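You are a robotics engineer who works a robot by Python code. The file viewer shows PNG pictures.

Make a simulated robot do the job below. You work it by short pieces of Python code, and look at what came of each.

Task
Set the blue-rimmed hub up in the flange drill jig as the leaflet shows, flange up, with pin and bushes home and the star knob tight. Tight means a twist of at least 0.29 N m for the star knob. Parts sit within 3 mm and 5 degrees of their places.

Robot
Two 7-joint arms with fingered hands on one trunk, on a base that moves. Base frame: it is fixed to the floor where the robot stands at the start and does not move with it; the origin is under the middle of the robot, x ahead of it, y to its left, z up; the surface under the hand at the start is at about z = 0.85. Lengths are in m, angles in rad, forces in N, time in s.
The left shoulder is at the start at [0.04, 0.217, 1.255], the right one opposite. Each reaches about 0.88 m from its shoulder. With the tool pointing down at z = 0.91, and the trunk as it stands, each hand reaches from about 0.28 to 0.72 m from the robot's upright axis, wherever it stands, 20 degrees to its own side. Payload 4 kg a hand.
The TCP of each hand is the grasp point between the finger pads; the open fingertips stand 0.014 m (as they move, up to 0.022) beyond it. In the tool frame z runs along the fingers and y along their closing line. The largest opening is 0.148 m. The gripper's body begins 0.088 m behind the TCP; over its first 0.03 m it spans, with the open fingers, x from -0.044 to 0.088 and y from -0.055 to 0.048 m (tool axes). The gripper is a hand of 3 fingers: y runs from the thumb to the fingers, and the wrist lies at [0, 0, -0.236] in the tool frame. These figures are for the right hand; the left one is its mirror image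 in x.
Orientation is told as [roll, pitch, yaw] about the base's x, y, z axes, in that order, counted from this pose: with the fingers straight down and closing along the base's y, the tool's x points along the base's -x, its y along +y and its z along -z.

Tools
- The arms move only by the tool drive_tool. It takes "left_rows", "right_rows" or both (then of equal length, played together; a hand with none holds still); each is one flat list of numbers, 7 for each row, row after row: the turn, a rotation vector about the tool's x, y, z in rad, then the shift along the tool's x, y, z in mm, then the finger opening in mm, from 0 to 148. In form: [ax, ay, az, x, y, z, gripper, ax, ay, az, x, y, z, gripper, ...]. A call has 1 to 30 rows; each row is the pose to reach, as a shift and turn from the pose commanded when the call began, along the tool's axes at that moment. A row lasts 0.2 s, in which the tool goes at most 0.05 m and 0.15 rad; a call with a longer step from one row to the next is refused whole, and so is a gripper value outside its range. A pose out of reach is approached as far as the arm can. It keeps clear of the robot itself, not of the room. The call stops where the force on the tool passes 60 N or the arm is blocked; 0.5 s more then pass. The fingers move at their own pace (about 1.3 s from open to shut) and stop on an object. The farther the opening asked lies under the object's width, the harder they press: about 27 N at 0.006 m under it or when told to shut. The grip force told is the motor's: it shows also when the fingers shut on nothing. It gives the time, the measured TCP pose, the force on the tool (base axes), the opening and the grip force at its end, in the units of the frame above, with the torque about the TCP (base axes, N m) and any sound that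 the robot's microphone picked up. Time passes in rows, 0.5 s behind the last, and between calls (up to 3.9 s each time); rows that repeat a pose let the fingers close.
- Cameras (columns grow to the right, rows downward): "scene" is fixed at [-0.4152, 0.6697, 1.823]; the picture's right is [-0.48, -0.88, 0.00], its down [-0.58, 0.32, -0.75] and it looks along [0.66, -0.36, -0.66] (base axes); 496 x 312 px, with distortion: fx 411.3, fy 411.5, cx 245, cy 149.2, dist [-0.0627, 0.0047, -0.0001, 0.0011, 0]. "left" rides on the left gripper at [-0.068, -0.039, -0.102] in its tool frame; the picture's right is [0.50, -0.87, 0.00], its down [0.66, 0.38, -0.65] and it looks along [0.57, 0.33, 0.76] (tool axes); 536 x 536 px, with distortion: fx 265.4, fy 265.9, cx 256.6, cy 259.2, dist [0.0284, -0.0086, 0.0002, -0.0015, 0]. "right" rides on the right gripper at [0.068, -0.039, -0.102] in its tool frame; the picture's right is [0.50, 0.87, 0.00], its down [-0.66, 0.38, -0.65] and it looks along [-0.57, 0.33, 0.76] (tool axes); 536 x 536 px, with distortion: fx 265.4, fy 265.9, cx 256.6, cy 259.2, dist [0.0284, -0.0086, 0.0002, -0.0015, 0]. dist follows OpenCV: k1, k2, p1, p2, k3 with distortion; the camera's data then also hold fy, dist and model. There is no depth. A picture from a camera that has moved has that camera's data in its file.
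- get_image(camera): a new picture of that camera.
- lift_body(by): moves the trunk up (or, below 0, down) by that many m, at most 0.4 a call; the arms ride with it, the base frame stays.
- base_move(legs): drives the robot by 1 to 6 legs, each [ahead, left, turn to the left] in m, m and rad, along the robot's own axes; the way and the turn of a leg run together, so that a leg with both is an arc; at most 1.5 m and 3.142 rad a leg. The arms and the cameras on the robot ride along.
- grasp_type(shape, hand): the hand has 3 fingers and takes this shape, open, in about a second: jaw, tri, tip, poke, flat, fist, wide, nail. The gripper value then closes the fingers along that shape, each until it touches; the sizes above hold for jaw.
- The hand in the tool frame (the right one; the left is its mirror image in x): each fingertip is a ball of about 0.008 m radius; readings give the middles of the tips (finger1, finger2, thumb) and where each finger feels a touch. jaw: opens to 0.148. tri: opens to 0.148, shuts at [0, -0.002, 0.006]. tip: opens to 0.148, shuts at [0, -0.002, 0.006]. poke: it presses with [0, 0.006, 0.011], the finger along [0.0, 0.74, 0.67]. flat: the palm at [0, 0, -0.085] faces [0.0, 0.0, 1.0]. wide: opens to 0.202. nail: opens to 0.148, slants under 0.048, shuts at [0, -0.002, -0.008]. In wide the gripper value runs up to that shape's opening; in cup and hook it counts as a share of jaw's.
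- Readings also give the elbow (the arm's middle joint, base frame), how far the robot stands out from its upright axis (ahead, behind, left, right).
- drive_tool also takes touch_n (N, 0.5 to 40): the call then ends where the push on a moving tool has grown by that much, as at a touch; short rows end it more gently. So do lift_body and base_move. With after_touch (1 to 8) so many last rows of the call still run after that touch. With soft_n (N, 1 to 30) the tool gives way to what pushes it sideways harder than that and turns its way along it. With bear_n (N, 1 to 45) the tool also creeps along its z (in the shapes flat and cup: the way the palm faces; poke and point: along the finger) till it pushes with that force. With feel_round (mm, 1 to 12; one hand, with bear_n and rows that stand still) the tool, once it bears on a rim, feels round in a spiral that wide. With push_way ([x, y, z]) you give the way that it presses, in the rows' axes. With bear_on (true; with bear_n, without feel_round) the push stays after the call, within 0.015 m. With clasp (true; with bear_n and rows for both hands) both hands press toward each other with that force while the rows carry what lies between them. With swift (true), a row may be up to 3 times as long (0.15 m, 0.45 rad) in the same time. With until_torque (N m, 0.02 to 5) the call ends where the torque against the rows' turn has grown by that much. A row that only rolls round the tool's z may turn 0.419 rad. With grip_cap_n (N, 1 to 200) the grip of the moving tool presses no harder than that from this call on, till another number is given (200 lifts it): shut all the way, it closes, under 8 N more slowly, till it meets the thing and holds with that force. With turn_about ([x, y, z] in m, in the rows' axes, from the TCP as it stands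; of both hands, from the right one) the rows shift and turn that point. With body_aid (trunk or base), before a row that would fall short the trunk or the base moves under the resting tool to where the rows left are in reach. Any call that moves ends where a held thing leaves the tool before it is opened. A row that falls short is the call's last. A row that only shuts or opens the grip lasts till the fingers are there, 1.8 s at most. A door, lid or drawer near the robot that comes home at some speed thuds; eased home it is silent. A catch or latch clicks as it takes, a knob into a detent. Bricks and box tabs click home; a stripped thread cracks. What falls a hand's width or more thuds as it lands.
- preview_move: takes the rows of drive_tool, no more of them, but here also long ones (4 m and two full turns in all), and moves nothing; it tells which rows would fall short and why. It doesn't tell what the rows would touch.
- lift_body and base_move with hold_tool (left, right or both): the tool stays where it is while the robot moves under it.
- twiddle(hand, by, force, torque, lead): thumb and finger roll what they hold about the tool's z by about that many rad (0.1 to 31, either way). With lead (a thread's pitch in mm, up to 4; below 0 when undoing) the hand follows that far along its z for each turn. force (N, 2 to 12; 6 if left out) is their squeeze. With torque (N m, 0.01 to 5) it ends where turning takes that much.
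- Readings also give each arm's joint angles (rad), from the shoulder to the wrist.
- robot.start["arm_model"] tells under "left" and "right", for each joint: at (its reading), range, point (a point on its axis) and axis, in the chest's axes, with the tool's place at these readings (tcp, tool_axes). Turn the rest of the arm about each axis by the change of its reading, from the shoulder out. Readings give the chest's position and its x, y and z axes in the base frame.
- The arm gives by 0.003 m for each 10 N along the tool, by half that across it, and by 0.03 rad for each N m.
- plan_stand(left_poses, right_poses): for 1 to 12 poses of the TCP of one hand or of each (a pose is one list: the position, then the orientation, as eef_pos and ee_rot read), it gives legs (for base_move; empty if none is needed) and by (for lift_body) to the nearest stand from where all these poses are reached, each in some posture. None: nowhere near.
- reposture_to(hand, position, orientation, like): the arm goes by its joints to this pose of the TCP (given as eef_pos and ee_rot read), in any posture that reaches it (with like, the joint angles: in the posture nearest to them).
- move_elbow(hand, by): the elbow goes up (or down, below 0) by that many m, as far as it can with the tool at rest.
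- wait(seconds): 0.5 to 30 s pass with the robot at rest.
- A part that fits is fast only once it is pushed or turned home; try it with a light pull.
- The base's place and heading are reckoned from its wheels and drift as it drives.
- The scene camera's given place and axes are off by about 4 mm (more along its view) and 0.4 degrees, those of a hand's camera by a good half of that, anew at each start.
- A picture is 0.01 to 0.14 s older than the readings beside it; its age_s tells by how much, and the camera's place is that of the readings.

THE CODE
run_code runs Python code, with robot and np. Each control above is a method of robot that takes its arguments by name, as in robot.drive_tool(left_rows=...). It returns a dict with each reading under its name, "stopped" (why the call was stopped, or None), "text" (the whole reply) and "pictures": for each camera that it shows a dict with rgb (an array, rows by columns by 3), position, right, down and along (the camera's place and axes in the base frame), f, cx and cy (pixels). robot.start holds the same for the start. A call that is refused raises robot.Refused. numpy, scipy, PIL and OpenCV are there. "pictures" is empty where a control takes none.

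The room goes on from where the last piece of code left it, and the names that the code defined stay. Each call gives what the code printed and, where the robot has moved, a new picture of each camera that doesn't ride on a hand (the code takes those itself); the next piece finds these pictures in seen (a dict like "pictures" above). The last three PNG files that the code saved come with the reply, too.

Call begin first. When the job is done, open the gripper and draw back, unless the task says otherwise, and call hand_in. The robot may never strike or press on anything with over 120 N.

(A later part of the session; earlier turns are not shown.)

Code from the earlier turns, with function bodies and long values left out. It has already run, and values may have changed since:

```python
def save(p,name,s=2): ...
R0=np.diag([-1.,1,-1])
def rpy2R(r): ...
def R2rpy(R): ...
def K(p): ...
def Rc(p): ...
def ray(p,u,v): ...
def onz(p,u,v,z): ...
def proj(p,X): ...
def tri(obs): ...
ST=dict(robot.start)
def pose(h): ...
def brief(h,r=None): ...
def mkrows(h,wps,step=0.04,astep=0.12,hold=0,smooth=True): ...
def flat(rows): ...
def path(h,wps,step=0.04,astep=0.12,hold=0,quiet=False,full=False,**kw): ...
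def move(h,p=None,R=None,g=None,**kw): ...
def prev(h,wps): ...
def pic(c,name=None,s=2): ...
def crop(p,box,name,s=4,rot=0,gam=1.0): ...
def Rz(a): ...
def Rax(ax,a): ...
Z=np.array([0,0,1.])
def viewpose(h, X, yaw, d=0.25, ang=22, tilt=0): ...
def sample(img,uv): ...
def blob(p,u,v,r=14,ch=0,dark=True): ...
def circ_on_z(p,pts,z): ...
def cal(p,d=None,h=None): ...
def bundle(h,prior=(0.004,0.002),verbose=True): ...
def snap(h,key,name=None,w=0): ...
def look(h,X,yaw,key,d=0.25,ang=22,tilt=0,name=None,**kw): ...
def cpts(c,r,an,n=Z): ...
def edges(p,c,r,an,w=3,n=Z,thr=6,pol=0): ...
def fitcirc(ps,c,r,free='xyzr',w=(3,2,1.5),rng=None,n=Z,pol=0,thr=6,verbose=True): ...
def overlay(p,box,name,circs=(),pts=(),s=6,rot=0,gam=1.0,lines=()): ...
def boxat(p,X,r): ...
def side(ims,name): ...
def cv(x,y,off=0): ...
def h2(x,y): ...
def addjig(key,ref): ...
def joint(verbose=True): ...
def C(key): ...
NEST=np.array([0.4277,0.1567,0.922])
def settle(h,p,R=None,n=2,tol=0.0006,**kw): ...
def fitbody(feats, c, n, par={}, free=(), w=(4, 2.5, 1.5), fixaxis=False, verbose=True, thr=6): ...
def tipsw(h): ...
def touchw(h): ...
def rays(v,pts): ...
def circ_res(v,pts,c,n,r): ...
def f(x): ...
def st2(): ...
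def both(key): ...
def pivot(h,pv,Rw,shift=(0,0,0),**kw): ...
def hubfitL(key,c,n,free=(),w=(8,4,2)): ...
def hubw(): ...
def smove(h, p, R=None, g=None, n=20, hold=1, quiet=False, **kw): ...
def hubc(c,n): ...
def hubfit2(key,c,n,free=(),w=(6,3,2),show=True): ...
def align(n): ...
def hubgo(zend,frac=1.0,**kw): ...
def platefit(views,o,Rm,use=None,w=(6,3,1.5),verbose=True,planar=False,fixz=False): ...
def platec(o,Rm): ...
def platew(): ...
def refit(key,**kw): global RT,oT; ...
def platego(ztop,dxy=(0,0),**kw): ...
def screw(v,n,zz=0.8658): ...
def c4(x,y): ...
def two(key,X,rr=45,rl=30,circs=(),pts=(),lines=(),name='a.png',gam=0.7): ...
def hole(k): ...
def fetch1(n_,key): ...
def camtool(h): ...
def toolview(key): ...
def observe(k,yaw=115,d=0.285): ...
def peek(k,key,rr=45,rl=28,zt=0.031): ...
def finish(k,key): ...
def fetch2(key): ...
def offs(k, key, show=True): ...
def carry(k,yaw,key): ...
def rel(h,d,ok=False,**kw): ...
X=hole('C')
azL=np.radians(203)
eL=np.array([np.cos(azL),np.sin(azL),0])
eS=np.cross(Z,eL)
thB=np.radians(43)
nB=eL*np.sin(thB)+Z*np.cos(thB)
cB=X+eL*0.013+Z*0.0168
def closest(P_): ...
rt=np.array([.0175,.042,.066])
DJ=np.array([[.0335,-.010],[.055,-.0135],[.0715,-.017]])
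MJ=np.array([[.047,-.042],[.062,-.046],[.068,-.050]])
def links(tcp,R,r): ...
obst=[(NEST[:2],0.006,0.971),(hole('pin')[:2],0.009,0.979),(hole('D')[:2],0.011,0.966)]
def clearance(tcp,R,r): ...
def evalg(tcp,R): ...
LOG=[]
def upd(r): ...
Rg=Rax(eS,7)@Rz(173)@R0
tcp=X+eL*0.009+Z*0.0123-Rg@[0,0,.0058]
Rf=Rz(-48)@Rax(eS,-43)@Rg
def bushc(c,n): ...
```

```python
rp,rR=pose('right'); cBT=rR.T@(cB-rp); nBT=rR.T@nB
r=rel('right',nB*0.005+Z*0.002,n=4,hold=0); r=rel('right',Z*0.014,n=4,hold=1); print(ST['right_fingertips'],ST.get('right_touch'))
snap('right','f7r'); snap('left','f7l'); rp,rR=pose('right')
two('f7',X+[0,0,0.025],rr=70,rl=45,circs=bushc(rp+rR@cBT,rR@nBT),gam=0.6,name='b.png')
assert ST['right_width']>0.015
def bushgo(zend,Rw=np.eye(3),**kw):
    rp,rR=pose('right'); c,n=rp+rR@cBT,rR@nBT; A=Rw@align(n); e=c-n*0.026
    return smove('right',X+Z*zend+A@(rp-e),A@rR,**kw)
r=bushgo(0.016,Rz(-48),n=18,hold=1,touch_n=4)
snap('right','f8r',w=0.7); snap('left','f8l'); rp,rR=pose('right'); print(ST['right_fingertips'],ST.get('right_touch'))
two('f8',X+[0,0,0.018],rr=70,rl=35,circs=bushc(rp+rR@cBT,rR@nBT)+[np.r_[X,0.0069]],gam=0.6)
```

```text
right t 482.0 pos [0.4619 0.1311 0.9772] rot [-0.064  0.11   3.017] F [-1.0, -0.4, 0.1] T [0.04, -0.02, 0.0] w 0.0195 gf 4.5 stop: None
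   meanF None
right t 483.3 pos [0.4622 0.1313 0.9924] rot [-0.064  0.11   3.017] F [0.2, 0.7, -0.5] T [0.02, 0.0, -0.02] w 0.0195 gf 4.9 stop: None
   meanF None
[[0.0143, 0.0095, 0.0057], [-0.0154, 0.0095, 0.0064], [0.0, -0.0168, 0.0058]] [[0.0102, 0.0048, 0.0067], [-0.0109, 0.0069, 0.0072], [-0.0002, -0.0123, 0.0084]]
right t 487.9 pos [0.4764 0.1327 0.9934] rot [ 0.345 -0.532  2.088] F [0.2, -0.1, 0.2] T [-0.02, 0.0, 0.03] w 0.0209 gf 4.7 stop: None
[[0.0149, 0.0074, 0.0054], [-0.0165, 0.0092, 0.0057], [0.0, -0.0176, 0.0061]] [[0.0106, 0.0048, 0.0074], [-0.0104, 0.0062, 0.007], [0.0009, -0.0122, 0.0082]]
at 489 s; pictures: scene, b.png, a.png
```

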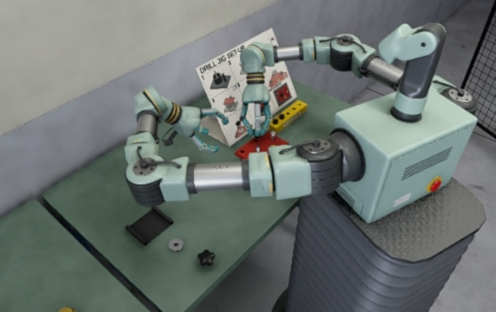

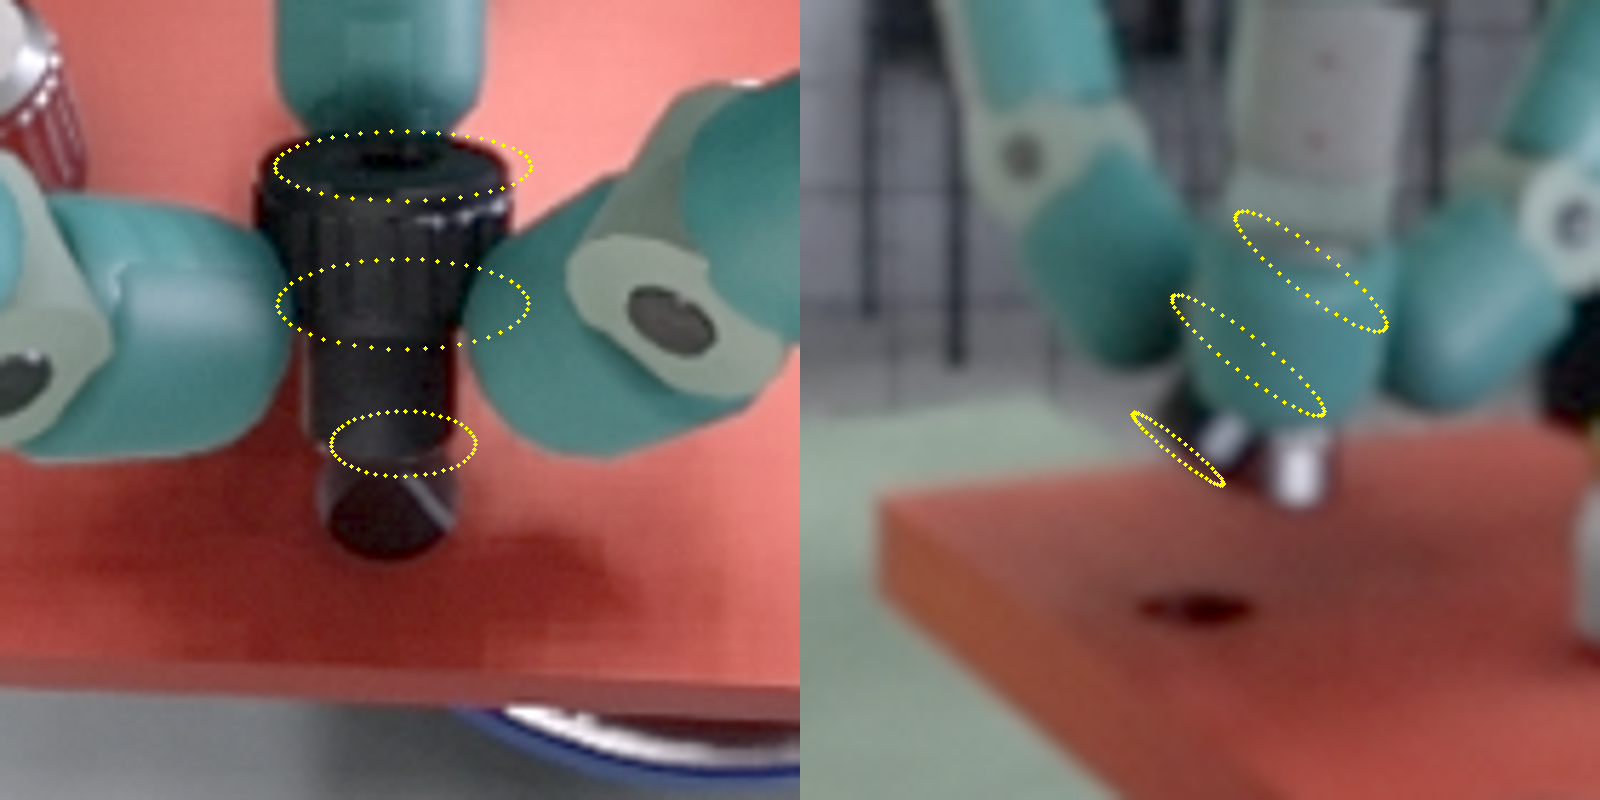

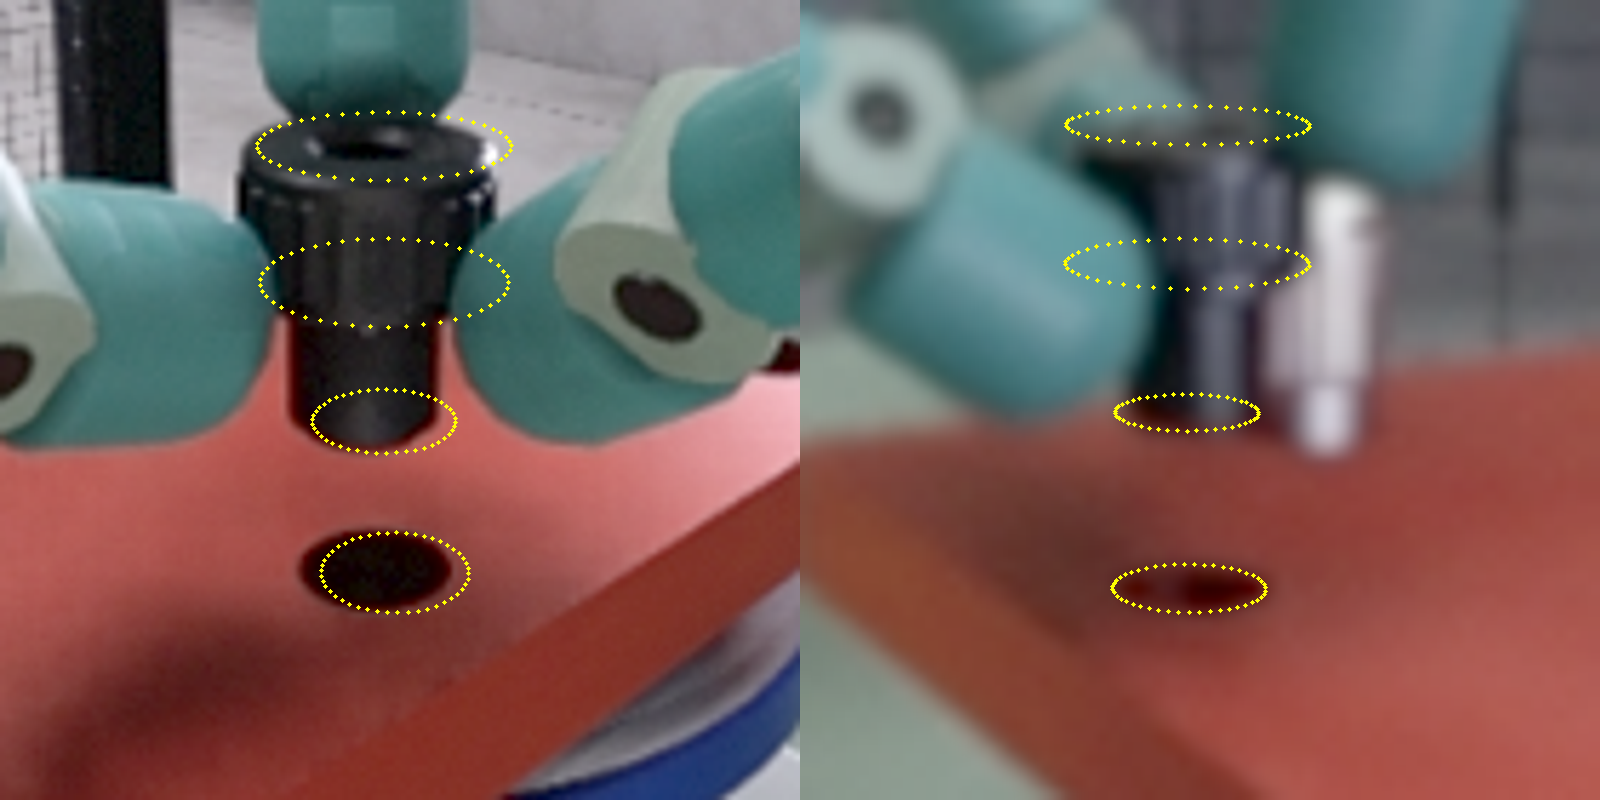

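```python
print(tipsw('right')-X)
rel('right',[0.0007,0.001,-0.012],n=6)
snap('right','f9r',w=0.7); snap('left','f9l'); rp,rR=pose('right'); print(tipsw('right')-X)
two('f9',X+[0,0,0.012],rr=50,rl=26,gam=0.5)
```

```text
[[ 0.0011 -0.0175  0.0303]
 [-0.0138  0.005   0.0465]
 [ 0.0127  0.0092  0.03  ]]
right t 490.2 pos [0.477  0.1345 0.9807] rot [ 0.345 -0.532  2.09 ] F [-0.1, -0.1, -0.4] T [0.0, -0.02, -0.01] w 0.0209 gf 4.5 stop: None
   meanF [0.09, 0.1, -0.51]
[[ 0.0017 -0.0154  0.0174]
 [-0.0126  0.0063  0.0334]
 [ 0.0133  0.0113  0.0171]]
at 491 s; pictures: scene, a.png
```

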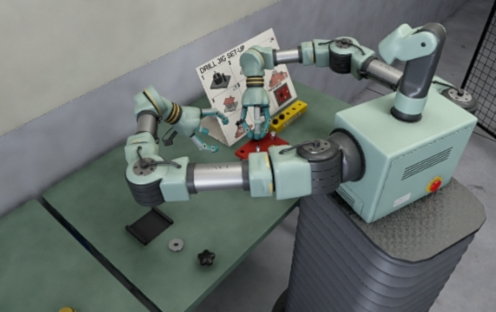

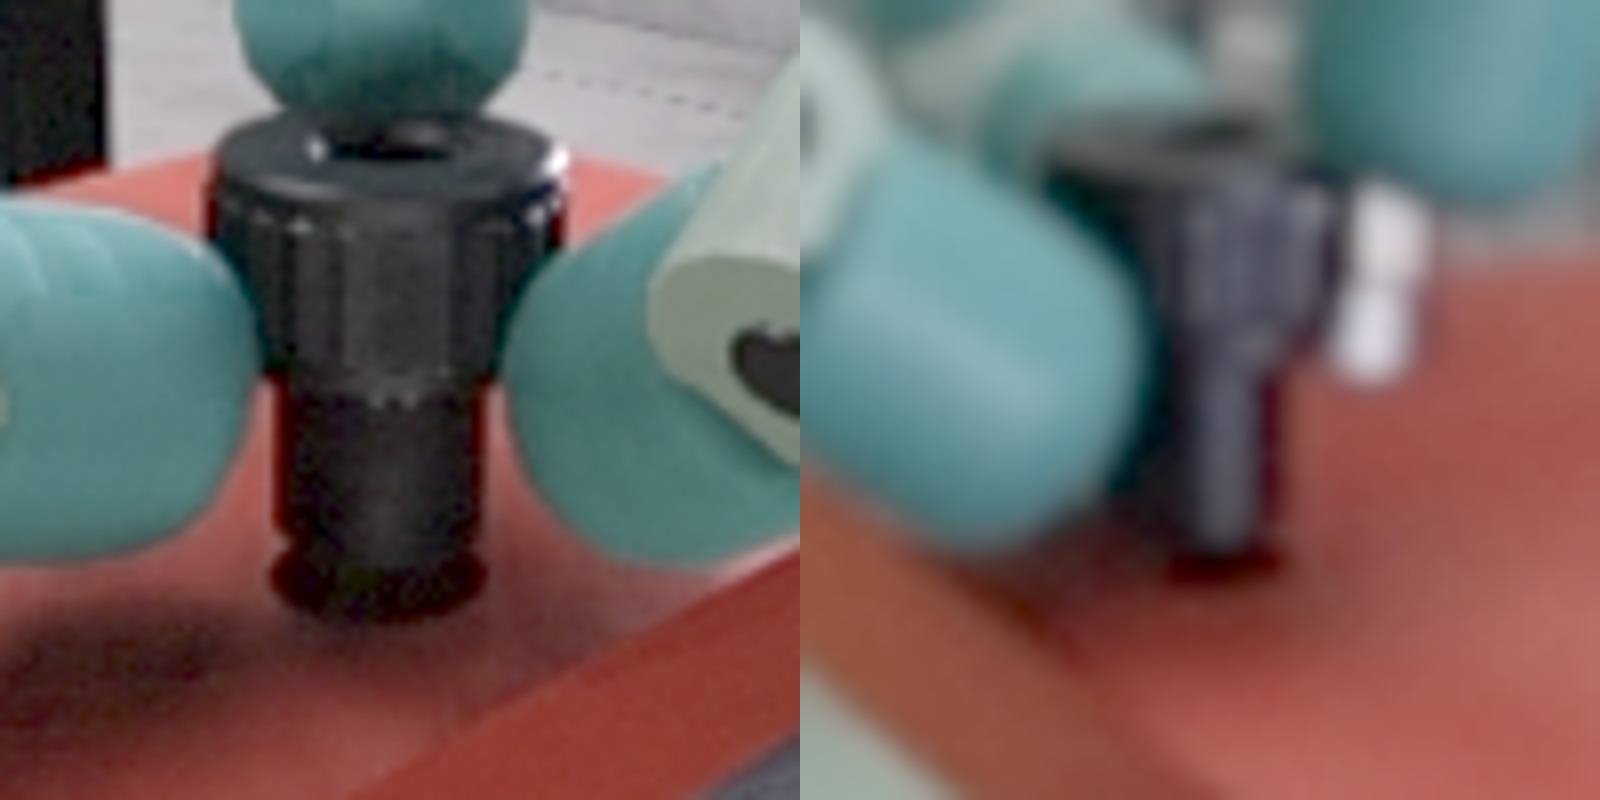

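```python
r=rel('right',[0,0,-0.009],n=12,touch_n=3)
snap('right','f10r',w=0.5); snap('left','f10l'); print(tipsw('right')-X,ST.get('right_touch'),ST.get('right_mean force'))
two('f10',X+[0,0,0.012],rr=50,rl=26,gam=0.5)
```

```text
!! stop: stopped in row 14 (right hand): the force on the tool changed by as much as was asked; the commanded pose now lies on the row's line, as far along as the tool got
right t 494.2 pos [0.4763 0.135  0.973 ] rot [ 0.345 -0.532  2.09 ] F [-0.2, -0.2, 1.2] T [-0.02, 0.01, -0.04] w 0.0201 gf 7.1 stop: stopped in row 14 (right hand): the force on the tool changed by as much as was asked; the commanded pose now lies on the row's line, as far along as the tool got
   meanF [0.38, 0.52, 2.15]
[[ 0.0004 -0.0153  0.0095]
 [-0.0145  0.0062  0.0253]
 [ 0.0122  0.0112  0.0097]] [[0.0107, 0.0055, 0.0065], [-0.01, 0.0066, 0.0072], [0.0019, -0.013, 0.0091]] [-0.09, -0.22, 0.74]
at 495 s; pictures: scene, a.png
```

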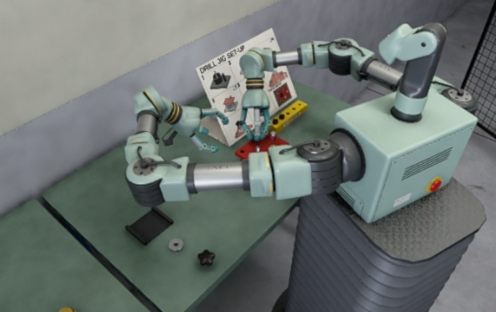

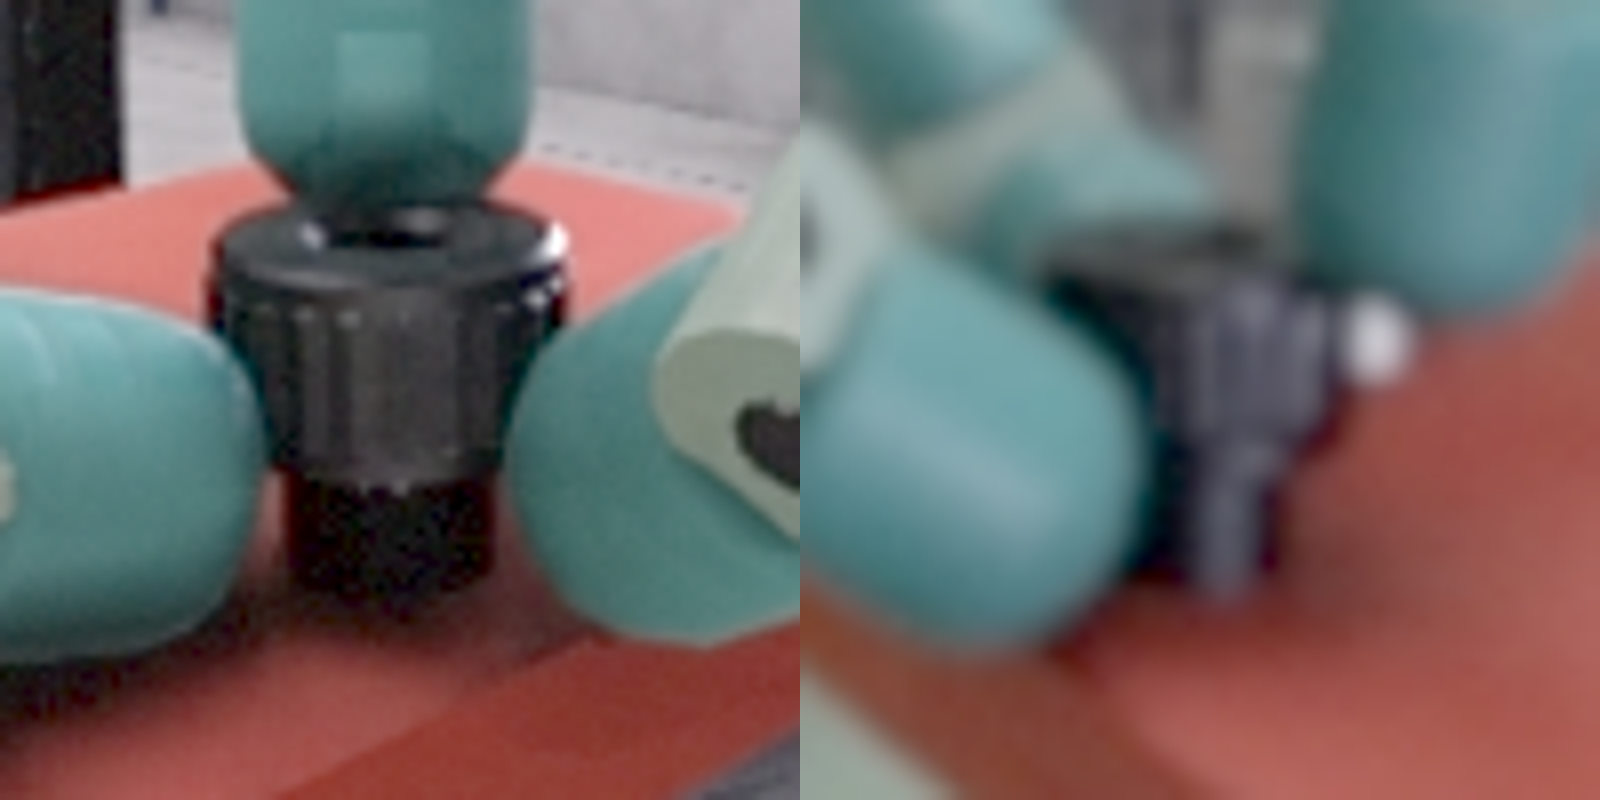

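```python
r=rel('right',[0,0,0.0008],n=1,g=32,hold=6,ok=True)
snap('right','f11r',w=0.5); snap('left','f11l'); print(ST['right_width'],ST['right_fingertips'],ST.get('right_touch'),ST.get('right_mean force'))
two('f11',X+[0,0,0.012],rr=50,rl=26,gam=0.5)
```

```text
right t 496.8 pos [0.4756 0.135  0.9756] rot [ 0.345 -0.532  2.09 ] F [0.9, 0.4, 1.7] T [-0.01, -0.01, 0.05] w 0.0325 gf 0.0 stop: None
   meanF [0.27, 0.17, 0.64]
0.0326 [[0.0199, 0.0122, 0.0066], [-0.0205, 0.0126, 0.0053], [-0.0006, -0.0253, 0.0063]] [[0.0225, 0.0077, 0.0154], None, None] [0.48, -0.26, 1.86]
at 497 s; pictures: scene, a.png
```

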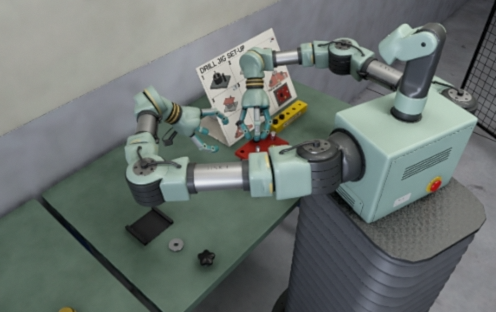

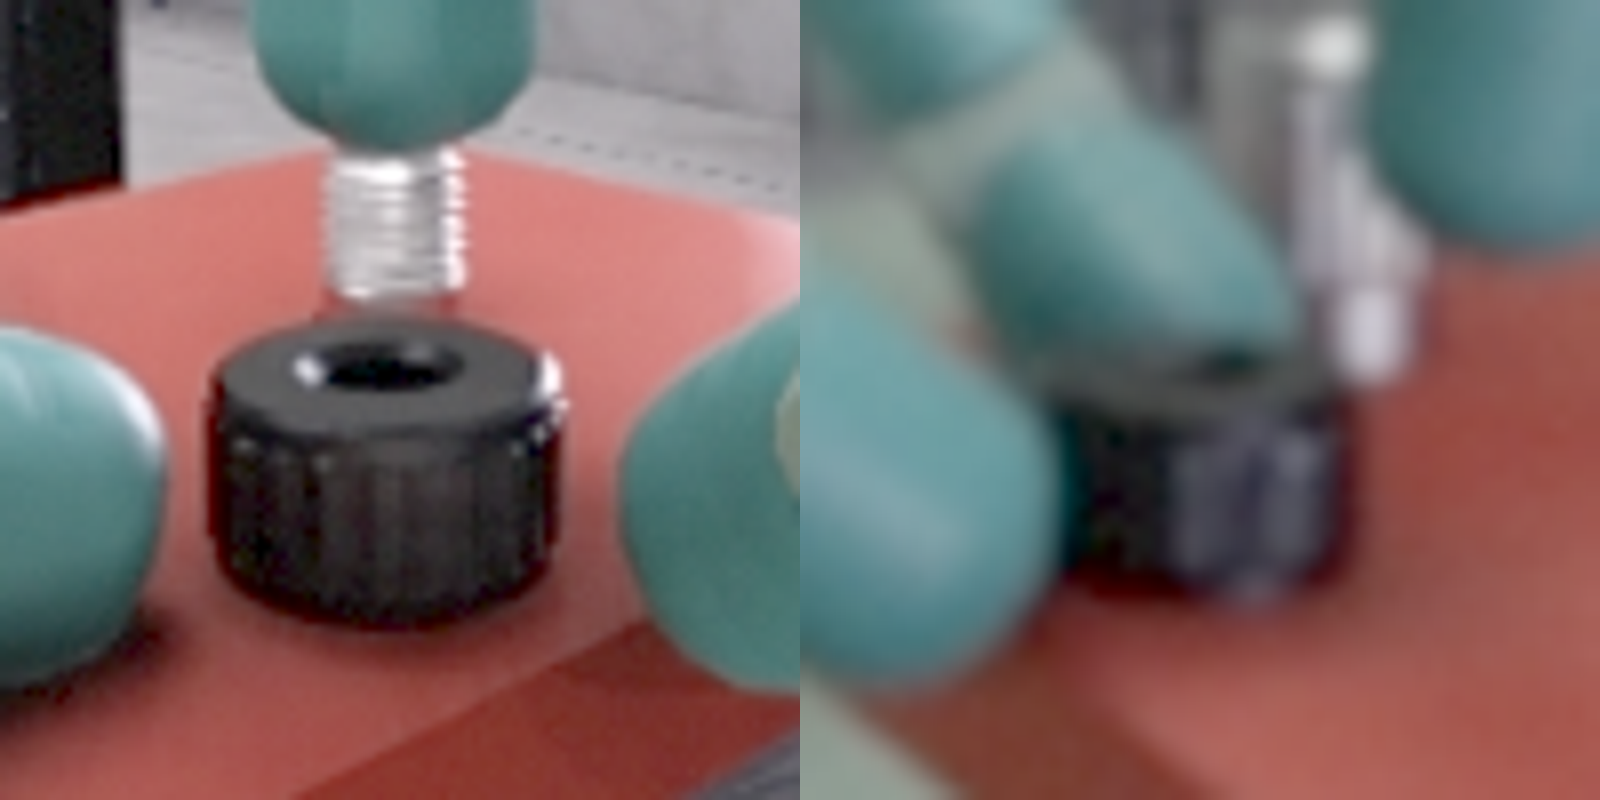

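```python
r=rel('right',[0,0,0.03],n=6,touch_n=4,hold=0); assert not r['stopped']
move('right',[X[0],X[1]-0.02,1.04],Rz(110)@R0,38,step=0.015,astep=0.1,hold=1)
r=fetch1('b2','b2'); fetch2('b2')
```

```text
right t 499.0 pos [0.4767 0.135  1.0047] rot [ 0.345 -0.532  2.09 ] F [0.6, 0.3, 0.1] T [-0.03, 0.0, 0.0] w 0.0328 gf 0.0 stop: None
   meanF None
right t 501.0 pos [0.4723 0.1151 1.0396] rot [ 0.    -0.003  1.923] F [0.1, -0.1, -0.5] T [0.01, 0.0, 0.02] w 0.0375 gf 0.1 stop: None
circle [ 0.6178 -0.0608  0.8939  0.011 ] n [46] med res 0.09
bush in tool [ 0.0007 -0.0011  0.0308] by readings [-0.0002 -0.0029  0.0317]
right t 509.6 pos [ 0.6163 -0.0604  0.8963] rot [0.    0.002 0.371] F [0.5, -0.4, 0.9] T [-0.01, -0.02, 0.0] w 0.0382 gf 0.1 stop: None
   meanF [-0.55, 0.17, 0.53]
right t 510.1 pos [ 0.6163 -0.0604  0.8963] rot [0.    0.002 0.371] F [-0.7, 0.6, 1.9] T [0.05, -0.03, 0.03] w 0.0382 gf 0.1 stop: None
!! stop: stopped in row 4 (right hand): the force on the tool changed by as much as was asked; the commanded pose now lies on the row's line, as far along as the tool got
right t 511.5 pos [ 0.6184 -0.06    0.8972] rot [0.002 0.002 0.371] F [-1.0, 1.1, 1.4] T [0.02, -0.04, 0.01] w 0.0387 gf 0.1 stop: stopped in row 4 (right hand): the force on the tool changed by as much as was asked; the commanded pose now lies on the row's line, as far along as the tool got
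   meanF None
[[0.0227, 0.0111, 0.0155], [-0.0211, 0.0151, 0.0148], [-0.001, -0.0283, 0.0141]]
right t 514.1 pos [ 0.6177 -0.06    0.8973] rot [ 0.001 -0.001  0.371] F [0.4, -0.8, 0.0] T [-0.05, -0.03, -0.02] w 0.0166 gf 12.0 stop: None
   meanF [0.46, 0.01, 1.63]
[[0.015, 0.0086, 0.0058], [-0.0129, 0.0084, 0.0061], [-0.0004, -0.0151, 0.0058]] [[0.0108, 0.0055, 0.007], [-0.0098, 0.0056, 0.0067], [0.0012, -0.0098, 0.0061]]
right t 517.2 pos [ 0.6157 -0.0609  0.9294] rot [ 0.001 -0.001  0.371] F [-0.1, -0.7, -0.6] T [-0.01, -0.01, -0.01] w 0.0166 gf 11.8 stop: None
   meanF [-0.3, 0.31, -0.26]
[[0.015, 0.0086, 0.0058], [-0.0129, 0.0084, 0.0061], [-0.0004, -0.0151, 0.0058]] [[0.0093, 0.0047, 0.0059], [-0.0096, 0.0058, 0.0064], [0.0007, -0.0104, 0.0064]]
at 518 s; pictures: scene, b.png
```

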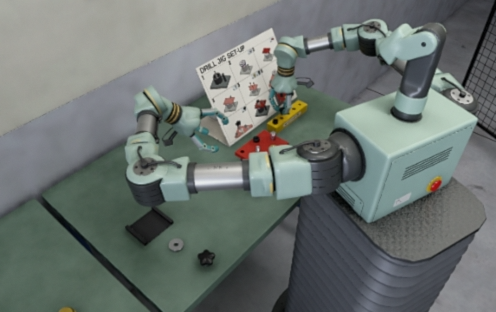

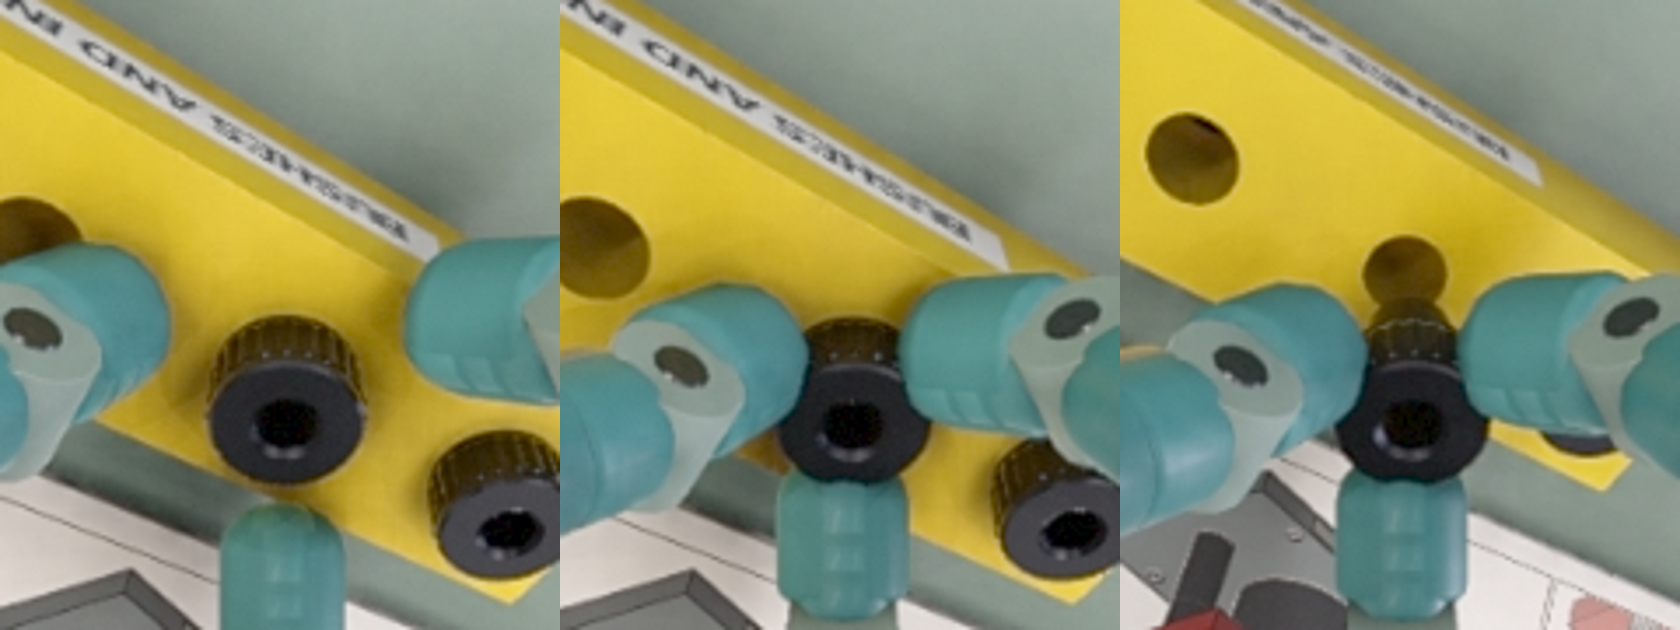

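```python
observe('A'); carry('A',141,'b2e')
```

```text
right t 526.5 pos [0.4482 0.2026 1.0058] rot [0.01  0.003 2.463] F [0.4, -0.2, -0.2] T [-0.02, 0.03, 0.01] w 0.0173 gf 11.8 stop: None
hole in tool [-0.001   0.0002  0.0493] bush bore [-0.0013  0.0015  0.003   0.0053] move (base) [-0.0011  0.     -0.0493]
right t 528.9 pos [0.4483 0.2023 0.986 ] rot [0.01  0.003 2.463] F [0.1, 0.1, -1.7] T [0.01, -0.02, 0.01] w 0.0179 gf 11.4 stop: None
[0.31, -0.13, -0.58] [[0.0159, 0.0085, 0.0058], [-0.0145, 0.0079, 0.0056], [-0.0005, -0.0147, 0.0048]]
at 529 s; pictures: scene, b.png, a.png
```

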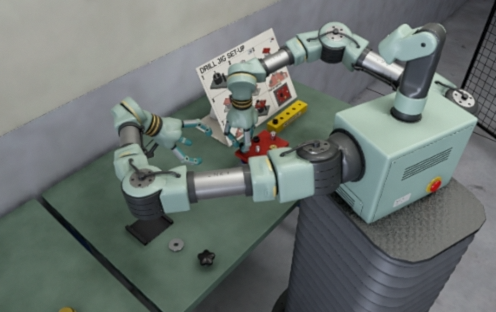

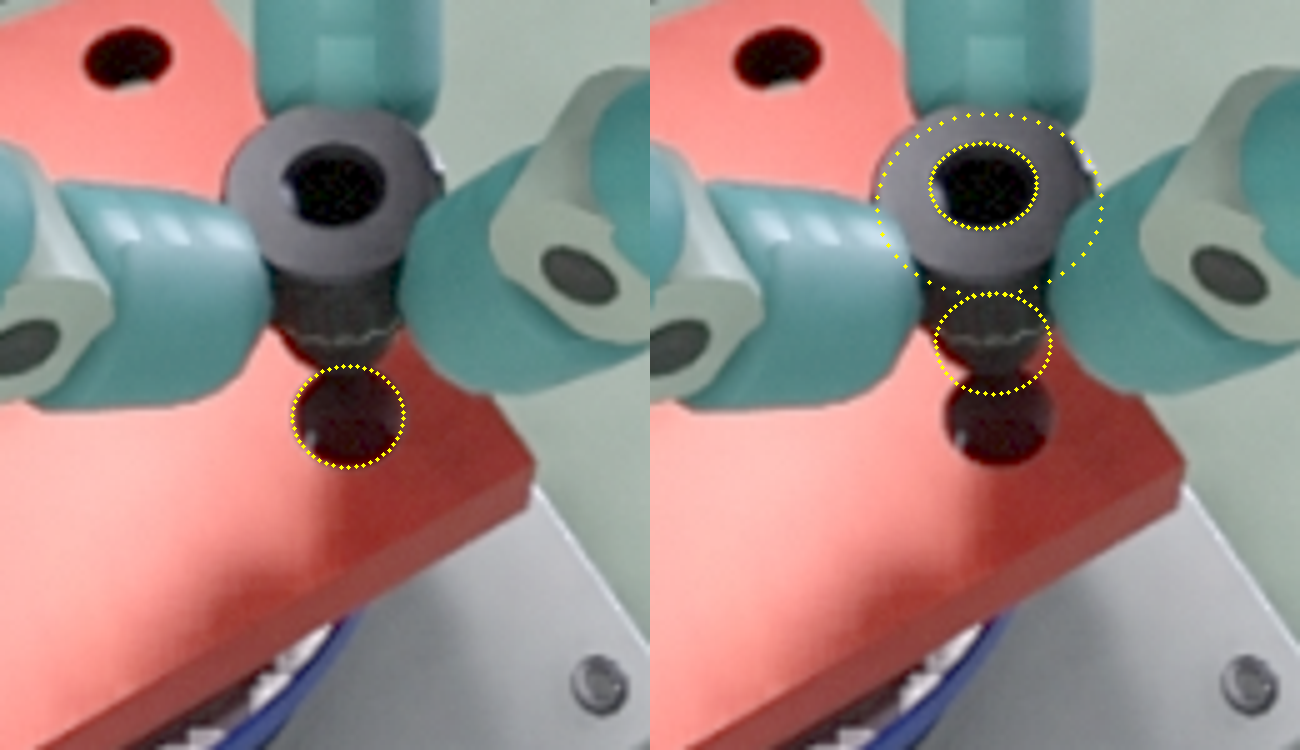

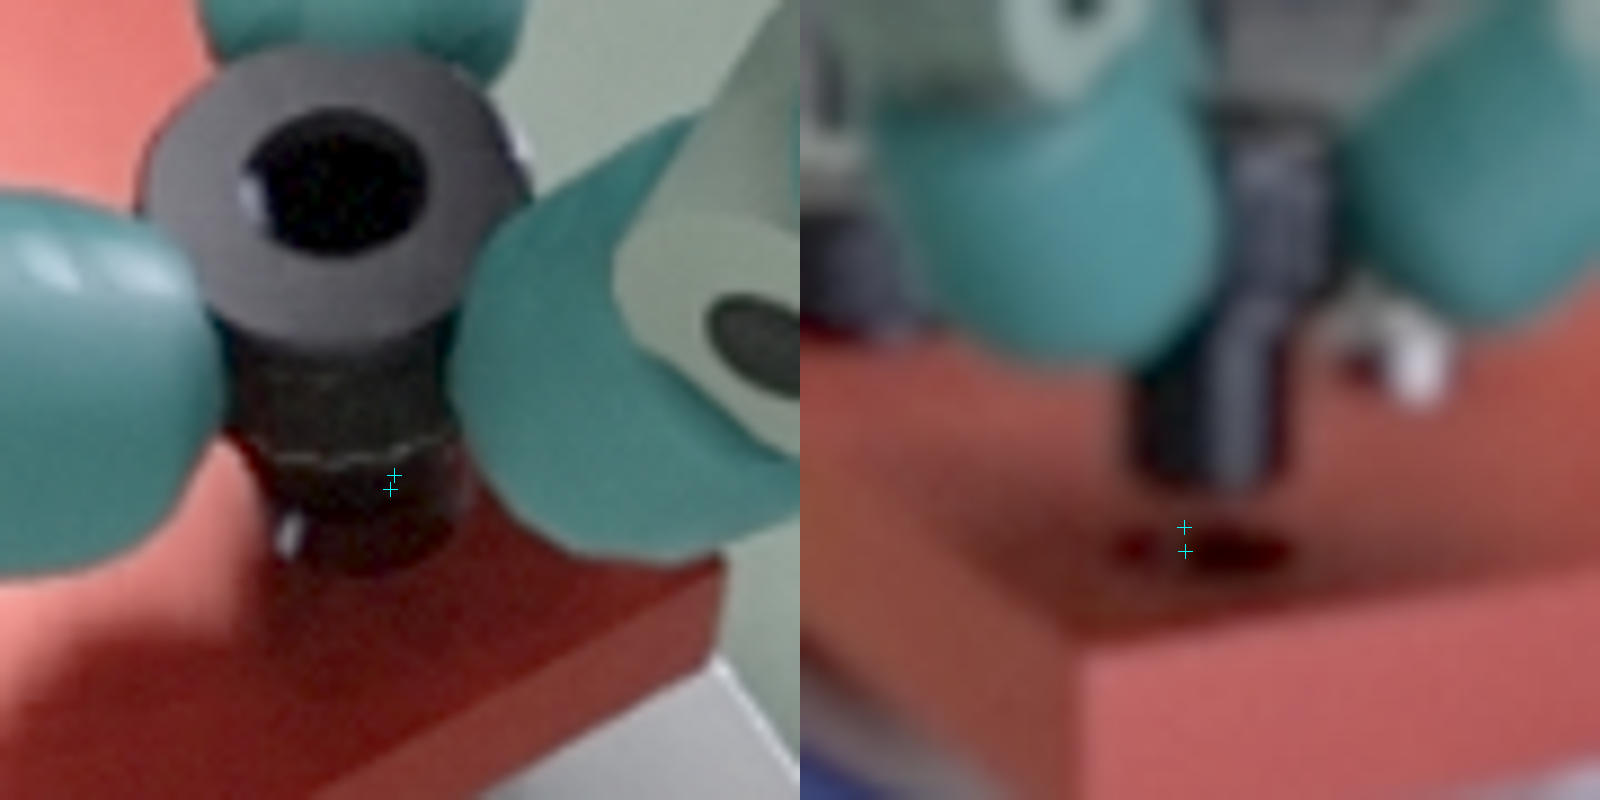

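```python
rel('right',[0.001,0.0013,-0.002],quiet=True); peek('A','b2f')
```

```text
right t 530.2 pos [0.4475 0.2021 0.9829] rot [0.01  0.003 2.463] F [-0.5, 0.0, 0.2] T [0.0, 0.03, 0.01] w 0.0179 gf 11.9 stop: None
[-0.05, 0.06, -0.42] [[0.0159, 0.0085, 0.0058], [-0.0145, 0.0079, 0.0056], [-0.0005, -0.0147, 0.0048]]
at 530 s; pictures: scene, a.png
```

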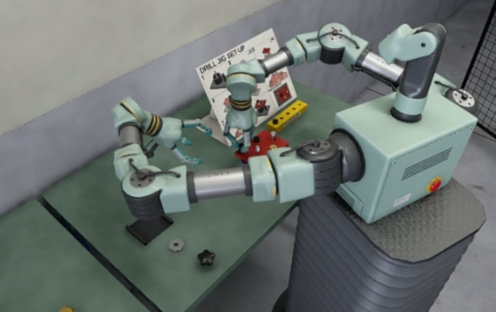

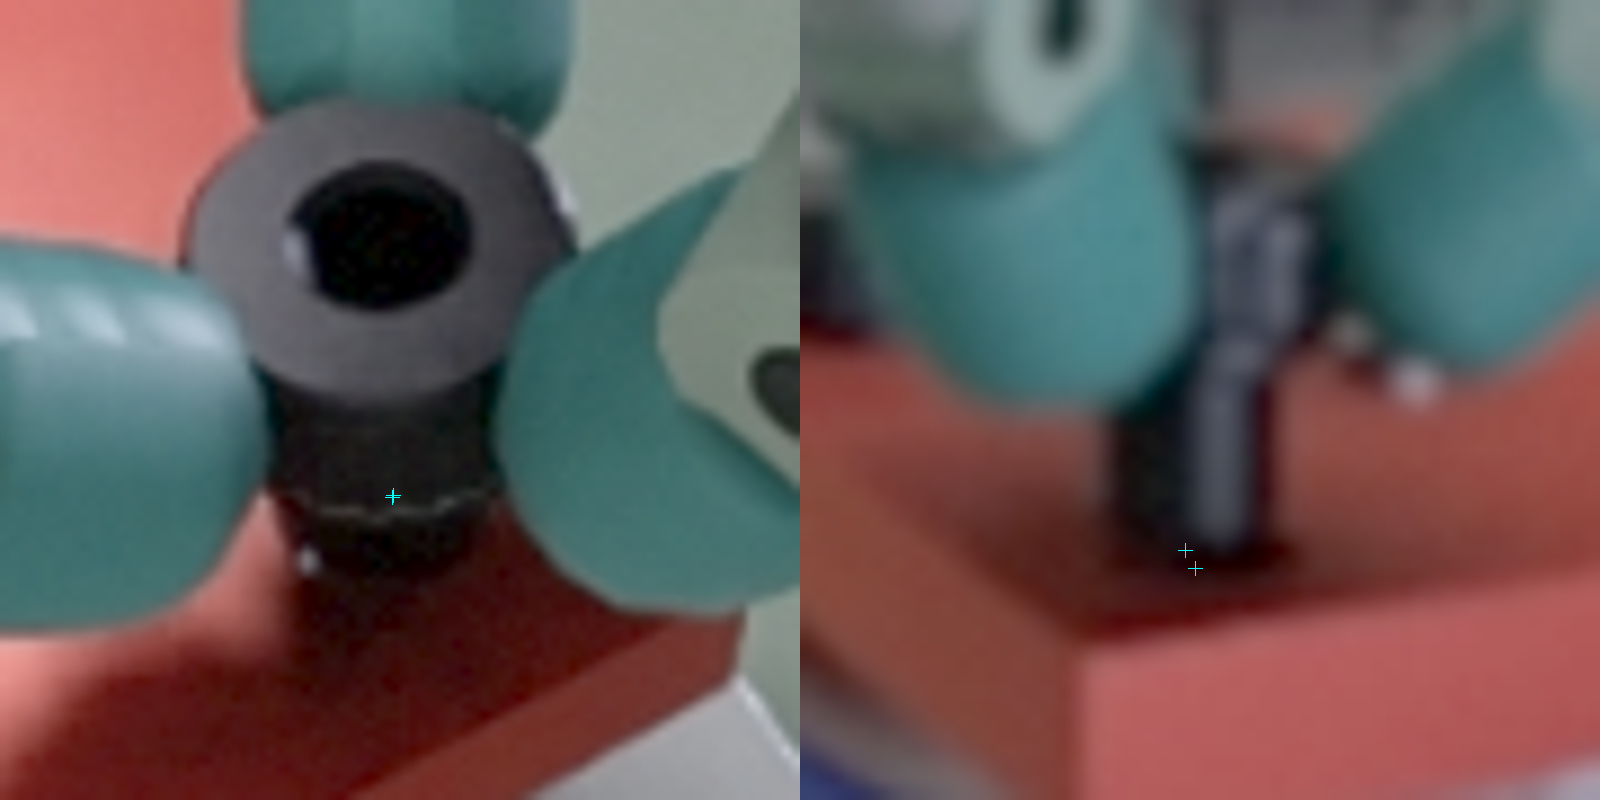

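```python
def release(k,key):
    r=rel('right',[0,0,0],n=1,g=34,hold=0,ok=True)
    upd(robot.wait(seconds=0.7)); print('width',ST['right_width'],ST.get('right_touch'))
    assert ST['right_width']>0.030
    z0=pose('right')[0][2]
    r=rel('right',[0,0,0.05],n=8,hold=1,ok=True)
    snap('right',key+'r',w=0.5); snap('left',key+'l')
    X=hole(k); two(key,X+[0,0,0.006],rr=45,rl=28,circs=[np.r_[X,0.011],np.r_[X+[0,0,0.0125],0.011]],gam=0.6)
r=rel('right',[-0.0002,0,-0.019],n=19,touch_n=4); print(ST.get('right_touch'))
if pose('right')[0][2]<0.971: release('A','b2g')
else: peek('A','b2g')
```

```text
!! stop: stopped in row 19 (right hand): the force on the tool changed by as much as was asked; the commanded pose now lies on the row's line, as far along as the tool got
right t 534.6 pos [0.4482 0.2024 0.9695] rot [0.01  0.003 2.463] F [0.7, 0.2, 1.8] T [0.01, -0.01, 0.0] w 0.0171 gf 12.0 stop: stopped in row 19 (right hand): the force on the tool changed by as much as was asked; the commanded pose now lies on the row's line, as far along as the tool got
   meanF None
[[0.0093, 0.0058, 0.0063], [-0.0104, 0.0051, 0.0068], [0.0003, -0.0097, 0.0069]]
right t 536.2 pos [0.4485 0.2029 0.9697] rot [0.01  0.003 2.463] F [-0.3, -0.2, 2.7] T [0.01, 0.06, 0.01] w 0.0367 gf 0.0 stop: None
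   meanF [0.1, -0.15, 1.01]
width 0.035 [None, [-0.0219, 0.0092, 0.0143], None]
right t 538.9 pos [0.4485 0.2033 1.0186] rot [0.01  0.003 2.463] F [-0.4, -0.1, 0.3] T [0.01, 0.02, -0.02] w 0.035 gf 0.1 stop: None
   meanF None
at 539 s; pictures: scene, a.png
```

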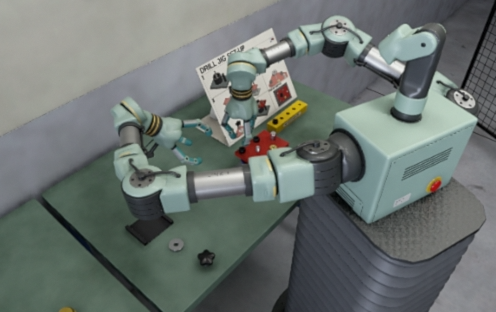

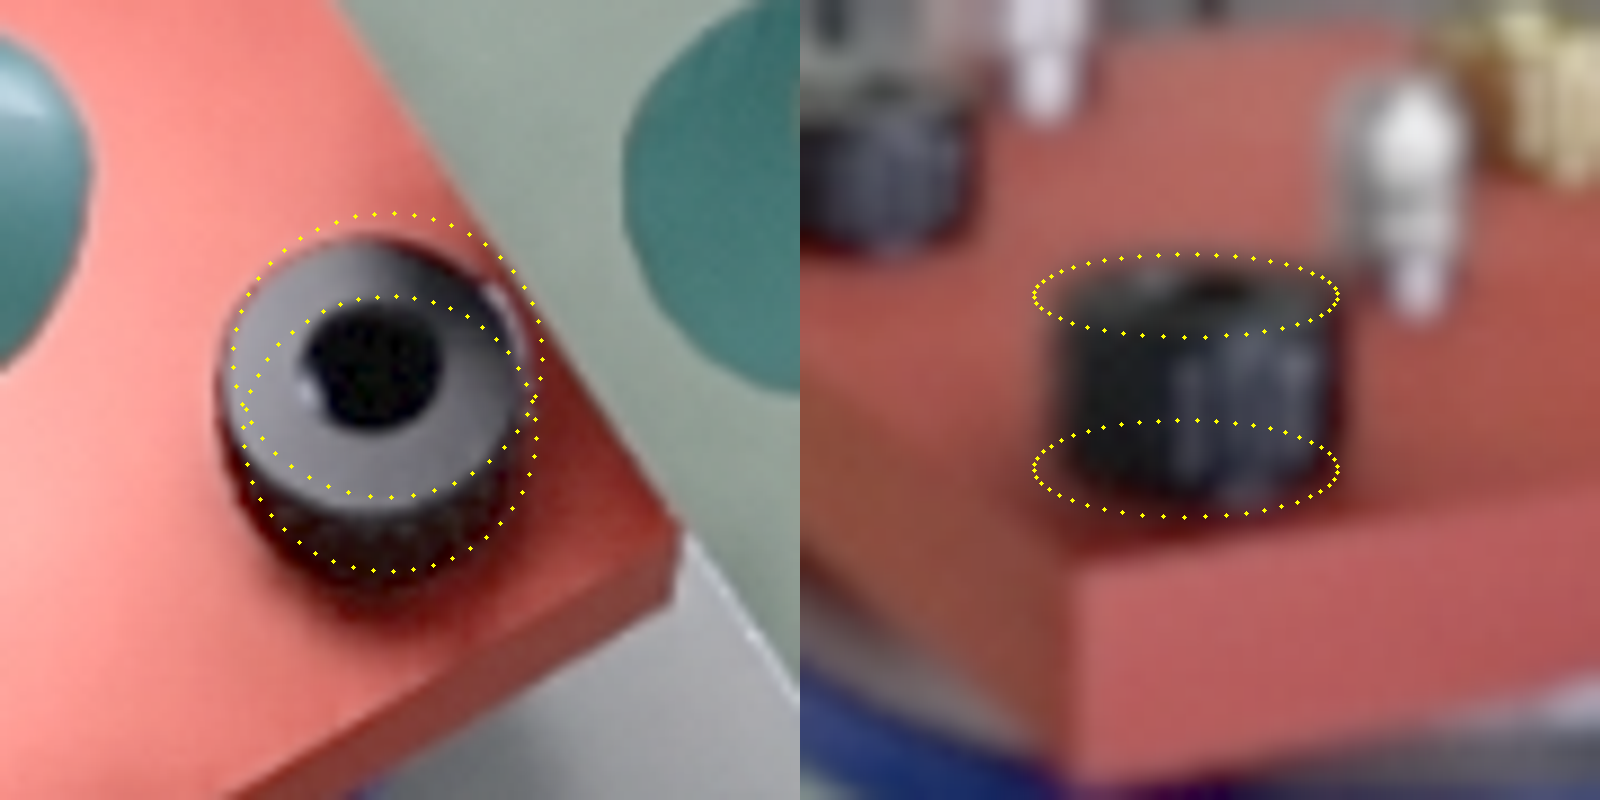

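```python
r=fetch1('b3','b3'); fetch2('b3')
import shutil; shutil.copy('b.png','c.png')
observe('B'); carry('B',141,'b3e')
```

```text
circle [ 0.6028 -0.0228  0.8938  0.011 ] n [46] med res 0.08
bush in tool [0.0018 0.0003 0.031 ] by readings [ 0.003  -0.      0.0319]
right t 548.8 pos [ 0.6028 -0.0218  0.8972] rot [ 0.004 -0.008  0.362] F [0.1, -0.6, 0.0] T [0.01, 0.01, 0.0] w 0.0387 gf 0.0 stop: None
   meanF [0.22, 0.1, -0.29]
right t 549.3 pos [ 0.6025 -0.0236  0.8969] rot [ 0.004 -0.008  0.362] F [-0.3, 0.3, 1.0] T [-0.01, 0.03, 0.0] w 0.0387 gf 0.1 stop: None
!! stop: stopped in row 6 (right hand): the force on the tool changed by as much as was asked; the commanded pose now lies on the row's line, as far along as the tool got
right t 551.1 pos [ 0.6019 -0.0222  0.898 ] rot [ 0.005 -0.005  0.363] F [-0.7, -0.1, 2.6] T [-0.02, 0.08, 0.01] w 0.0381 gf 0.1 stop: stopped in row 6 (right hand): the force on the tool changed by as much as was asked; the commanded pose now lies on the row's line, as far along as the tool got
   meanF None
[[0.0213, 0.0138, 0.0152], None, None]
right t 554.3 pos [ 0.603  -0.0225  0.8979] rot [ 0.004 -0.009  0.363] F [0.4, -0.4, 0.0] T [-0.03, -0.03, -0.01] w 0.0168 gf 11.8 stop: None
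   meanF [0.1, -0.38, 1.24]
[[0.0148, 0.0086, 0.0053], [-0.0139, 0.0075, 0.006], [0.0002, -0.014, 0.0052]] [[0.0101, 0.0058, 0.0063], [-0.0104, 0.0059, 0.0059], [0.0003, -0.01, 0.0062]]
right t 557.3 pos [ 0.6038 -0.0219  0.9299] rot [ 0.004 -0.009  0.363] F [-0.9, 0.5, -0.9] T [-0.01, -0.02, 0.01] w 0.0168 gf 12.1 stop: None
   meanF [-0.05, 0.07, -0.51]
[[0.0148, 0.0086, 0.0053], [-0.0139, 0.0075, 0.006], [0.0002, -0.014, 0.0052]] [[0.0099, 0.0054, 0.0061], [-0.0099, 0.006, 0.0064], [-0.0002, -0.0106, 0.0056]]
right t 567.0 pos [0.3828 0.1772 1.0048] rot [0.003 0.003 2.463] F [-0.8, 0.4, -0.8] T [-0.02, 0.02, -0.02] w 0.0164 gf 12.9 stop: None
hole in tool [0.0002 0.0002 0.0499] bush bore [-0.0016  0.0018  0.003   0.0053] move (base) [ 0.0001 -0.0005 -0.0499]
right t 570.1 pos [0.3835 0.1772 0.9888] rot [0.003 0.003 2.461] F [-0.1, -0.1, -0.2] T [0.01, -0.01, 0.03] w 0.0164 gf 11.9 stop: None
[-0.27, -0.11, -0.4] [[0.0138, 0.0082, 0.0058], [-0.0155, 0.0082, 0.0063], [0.0002, -0.014, 0.0052]]
at 570 s; pictures: scene, c.png, b.png, a.png
```

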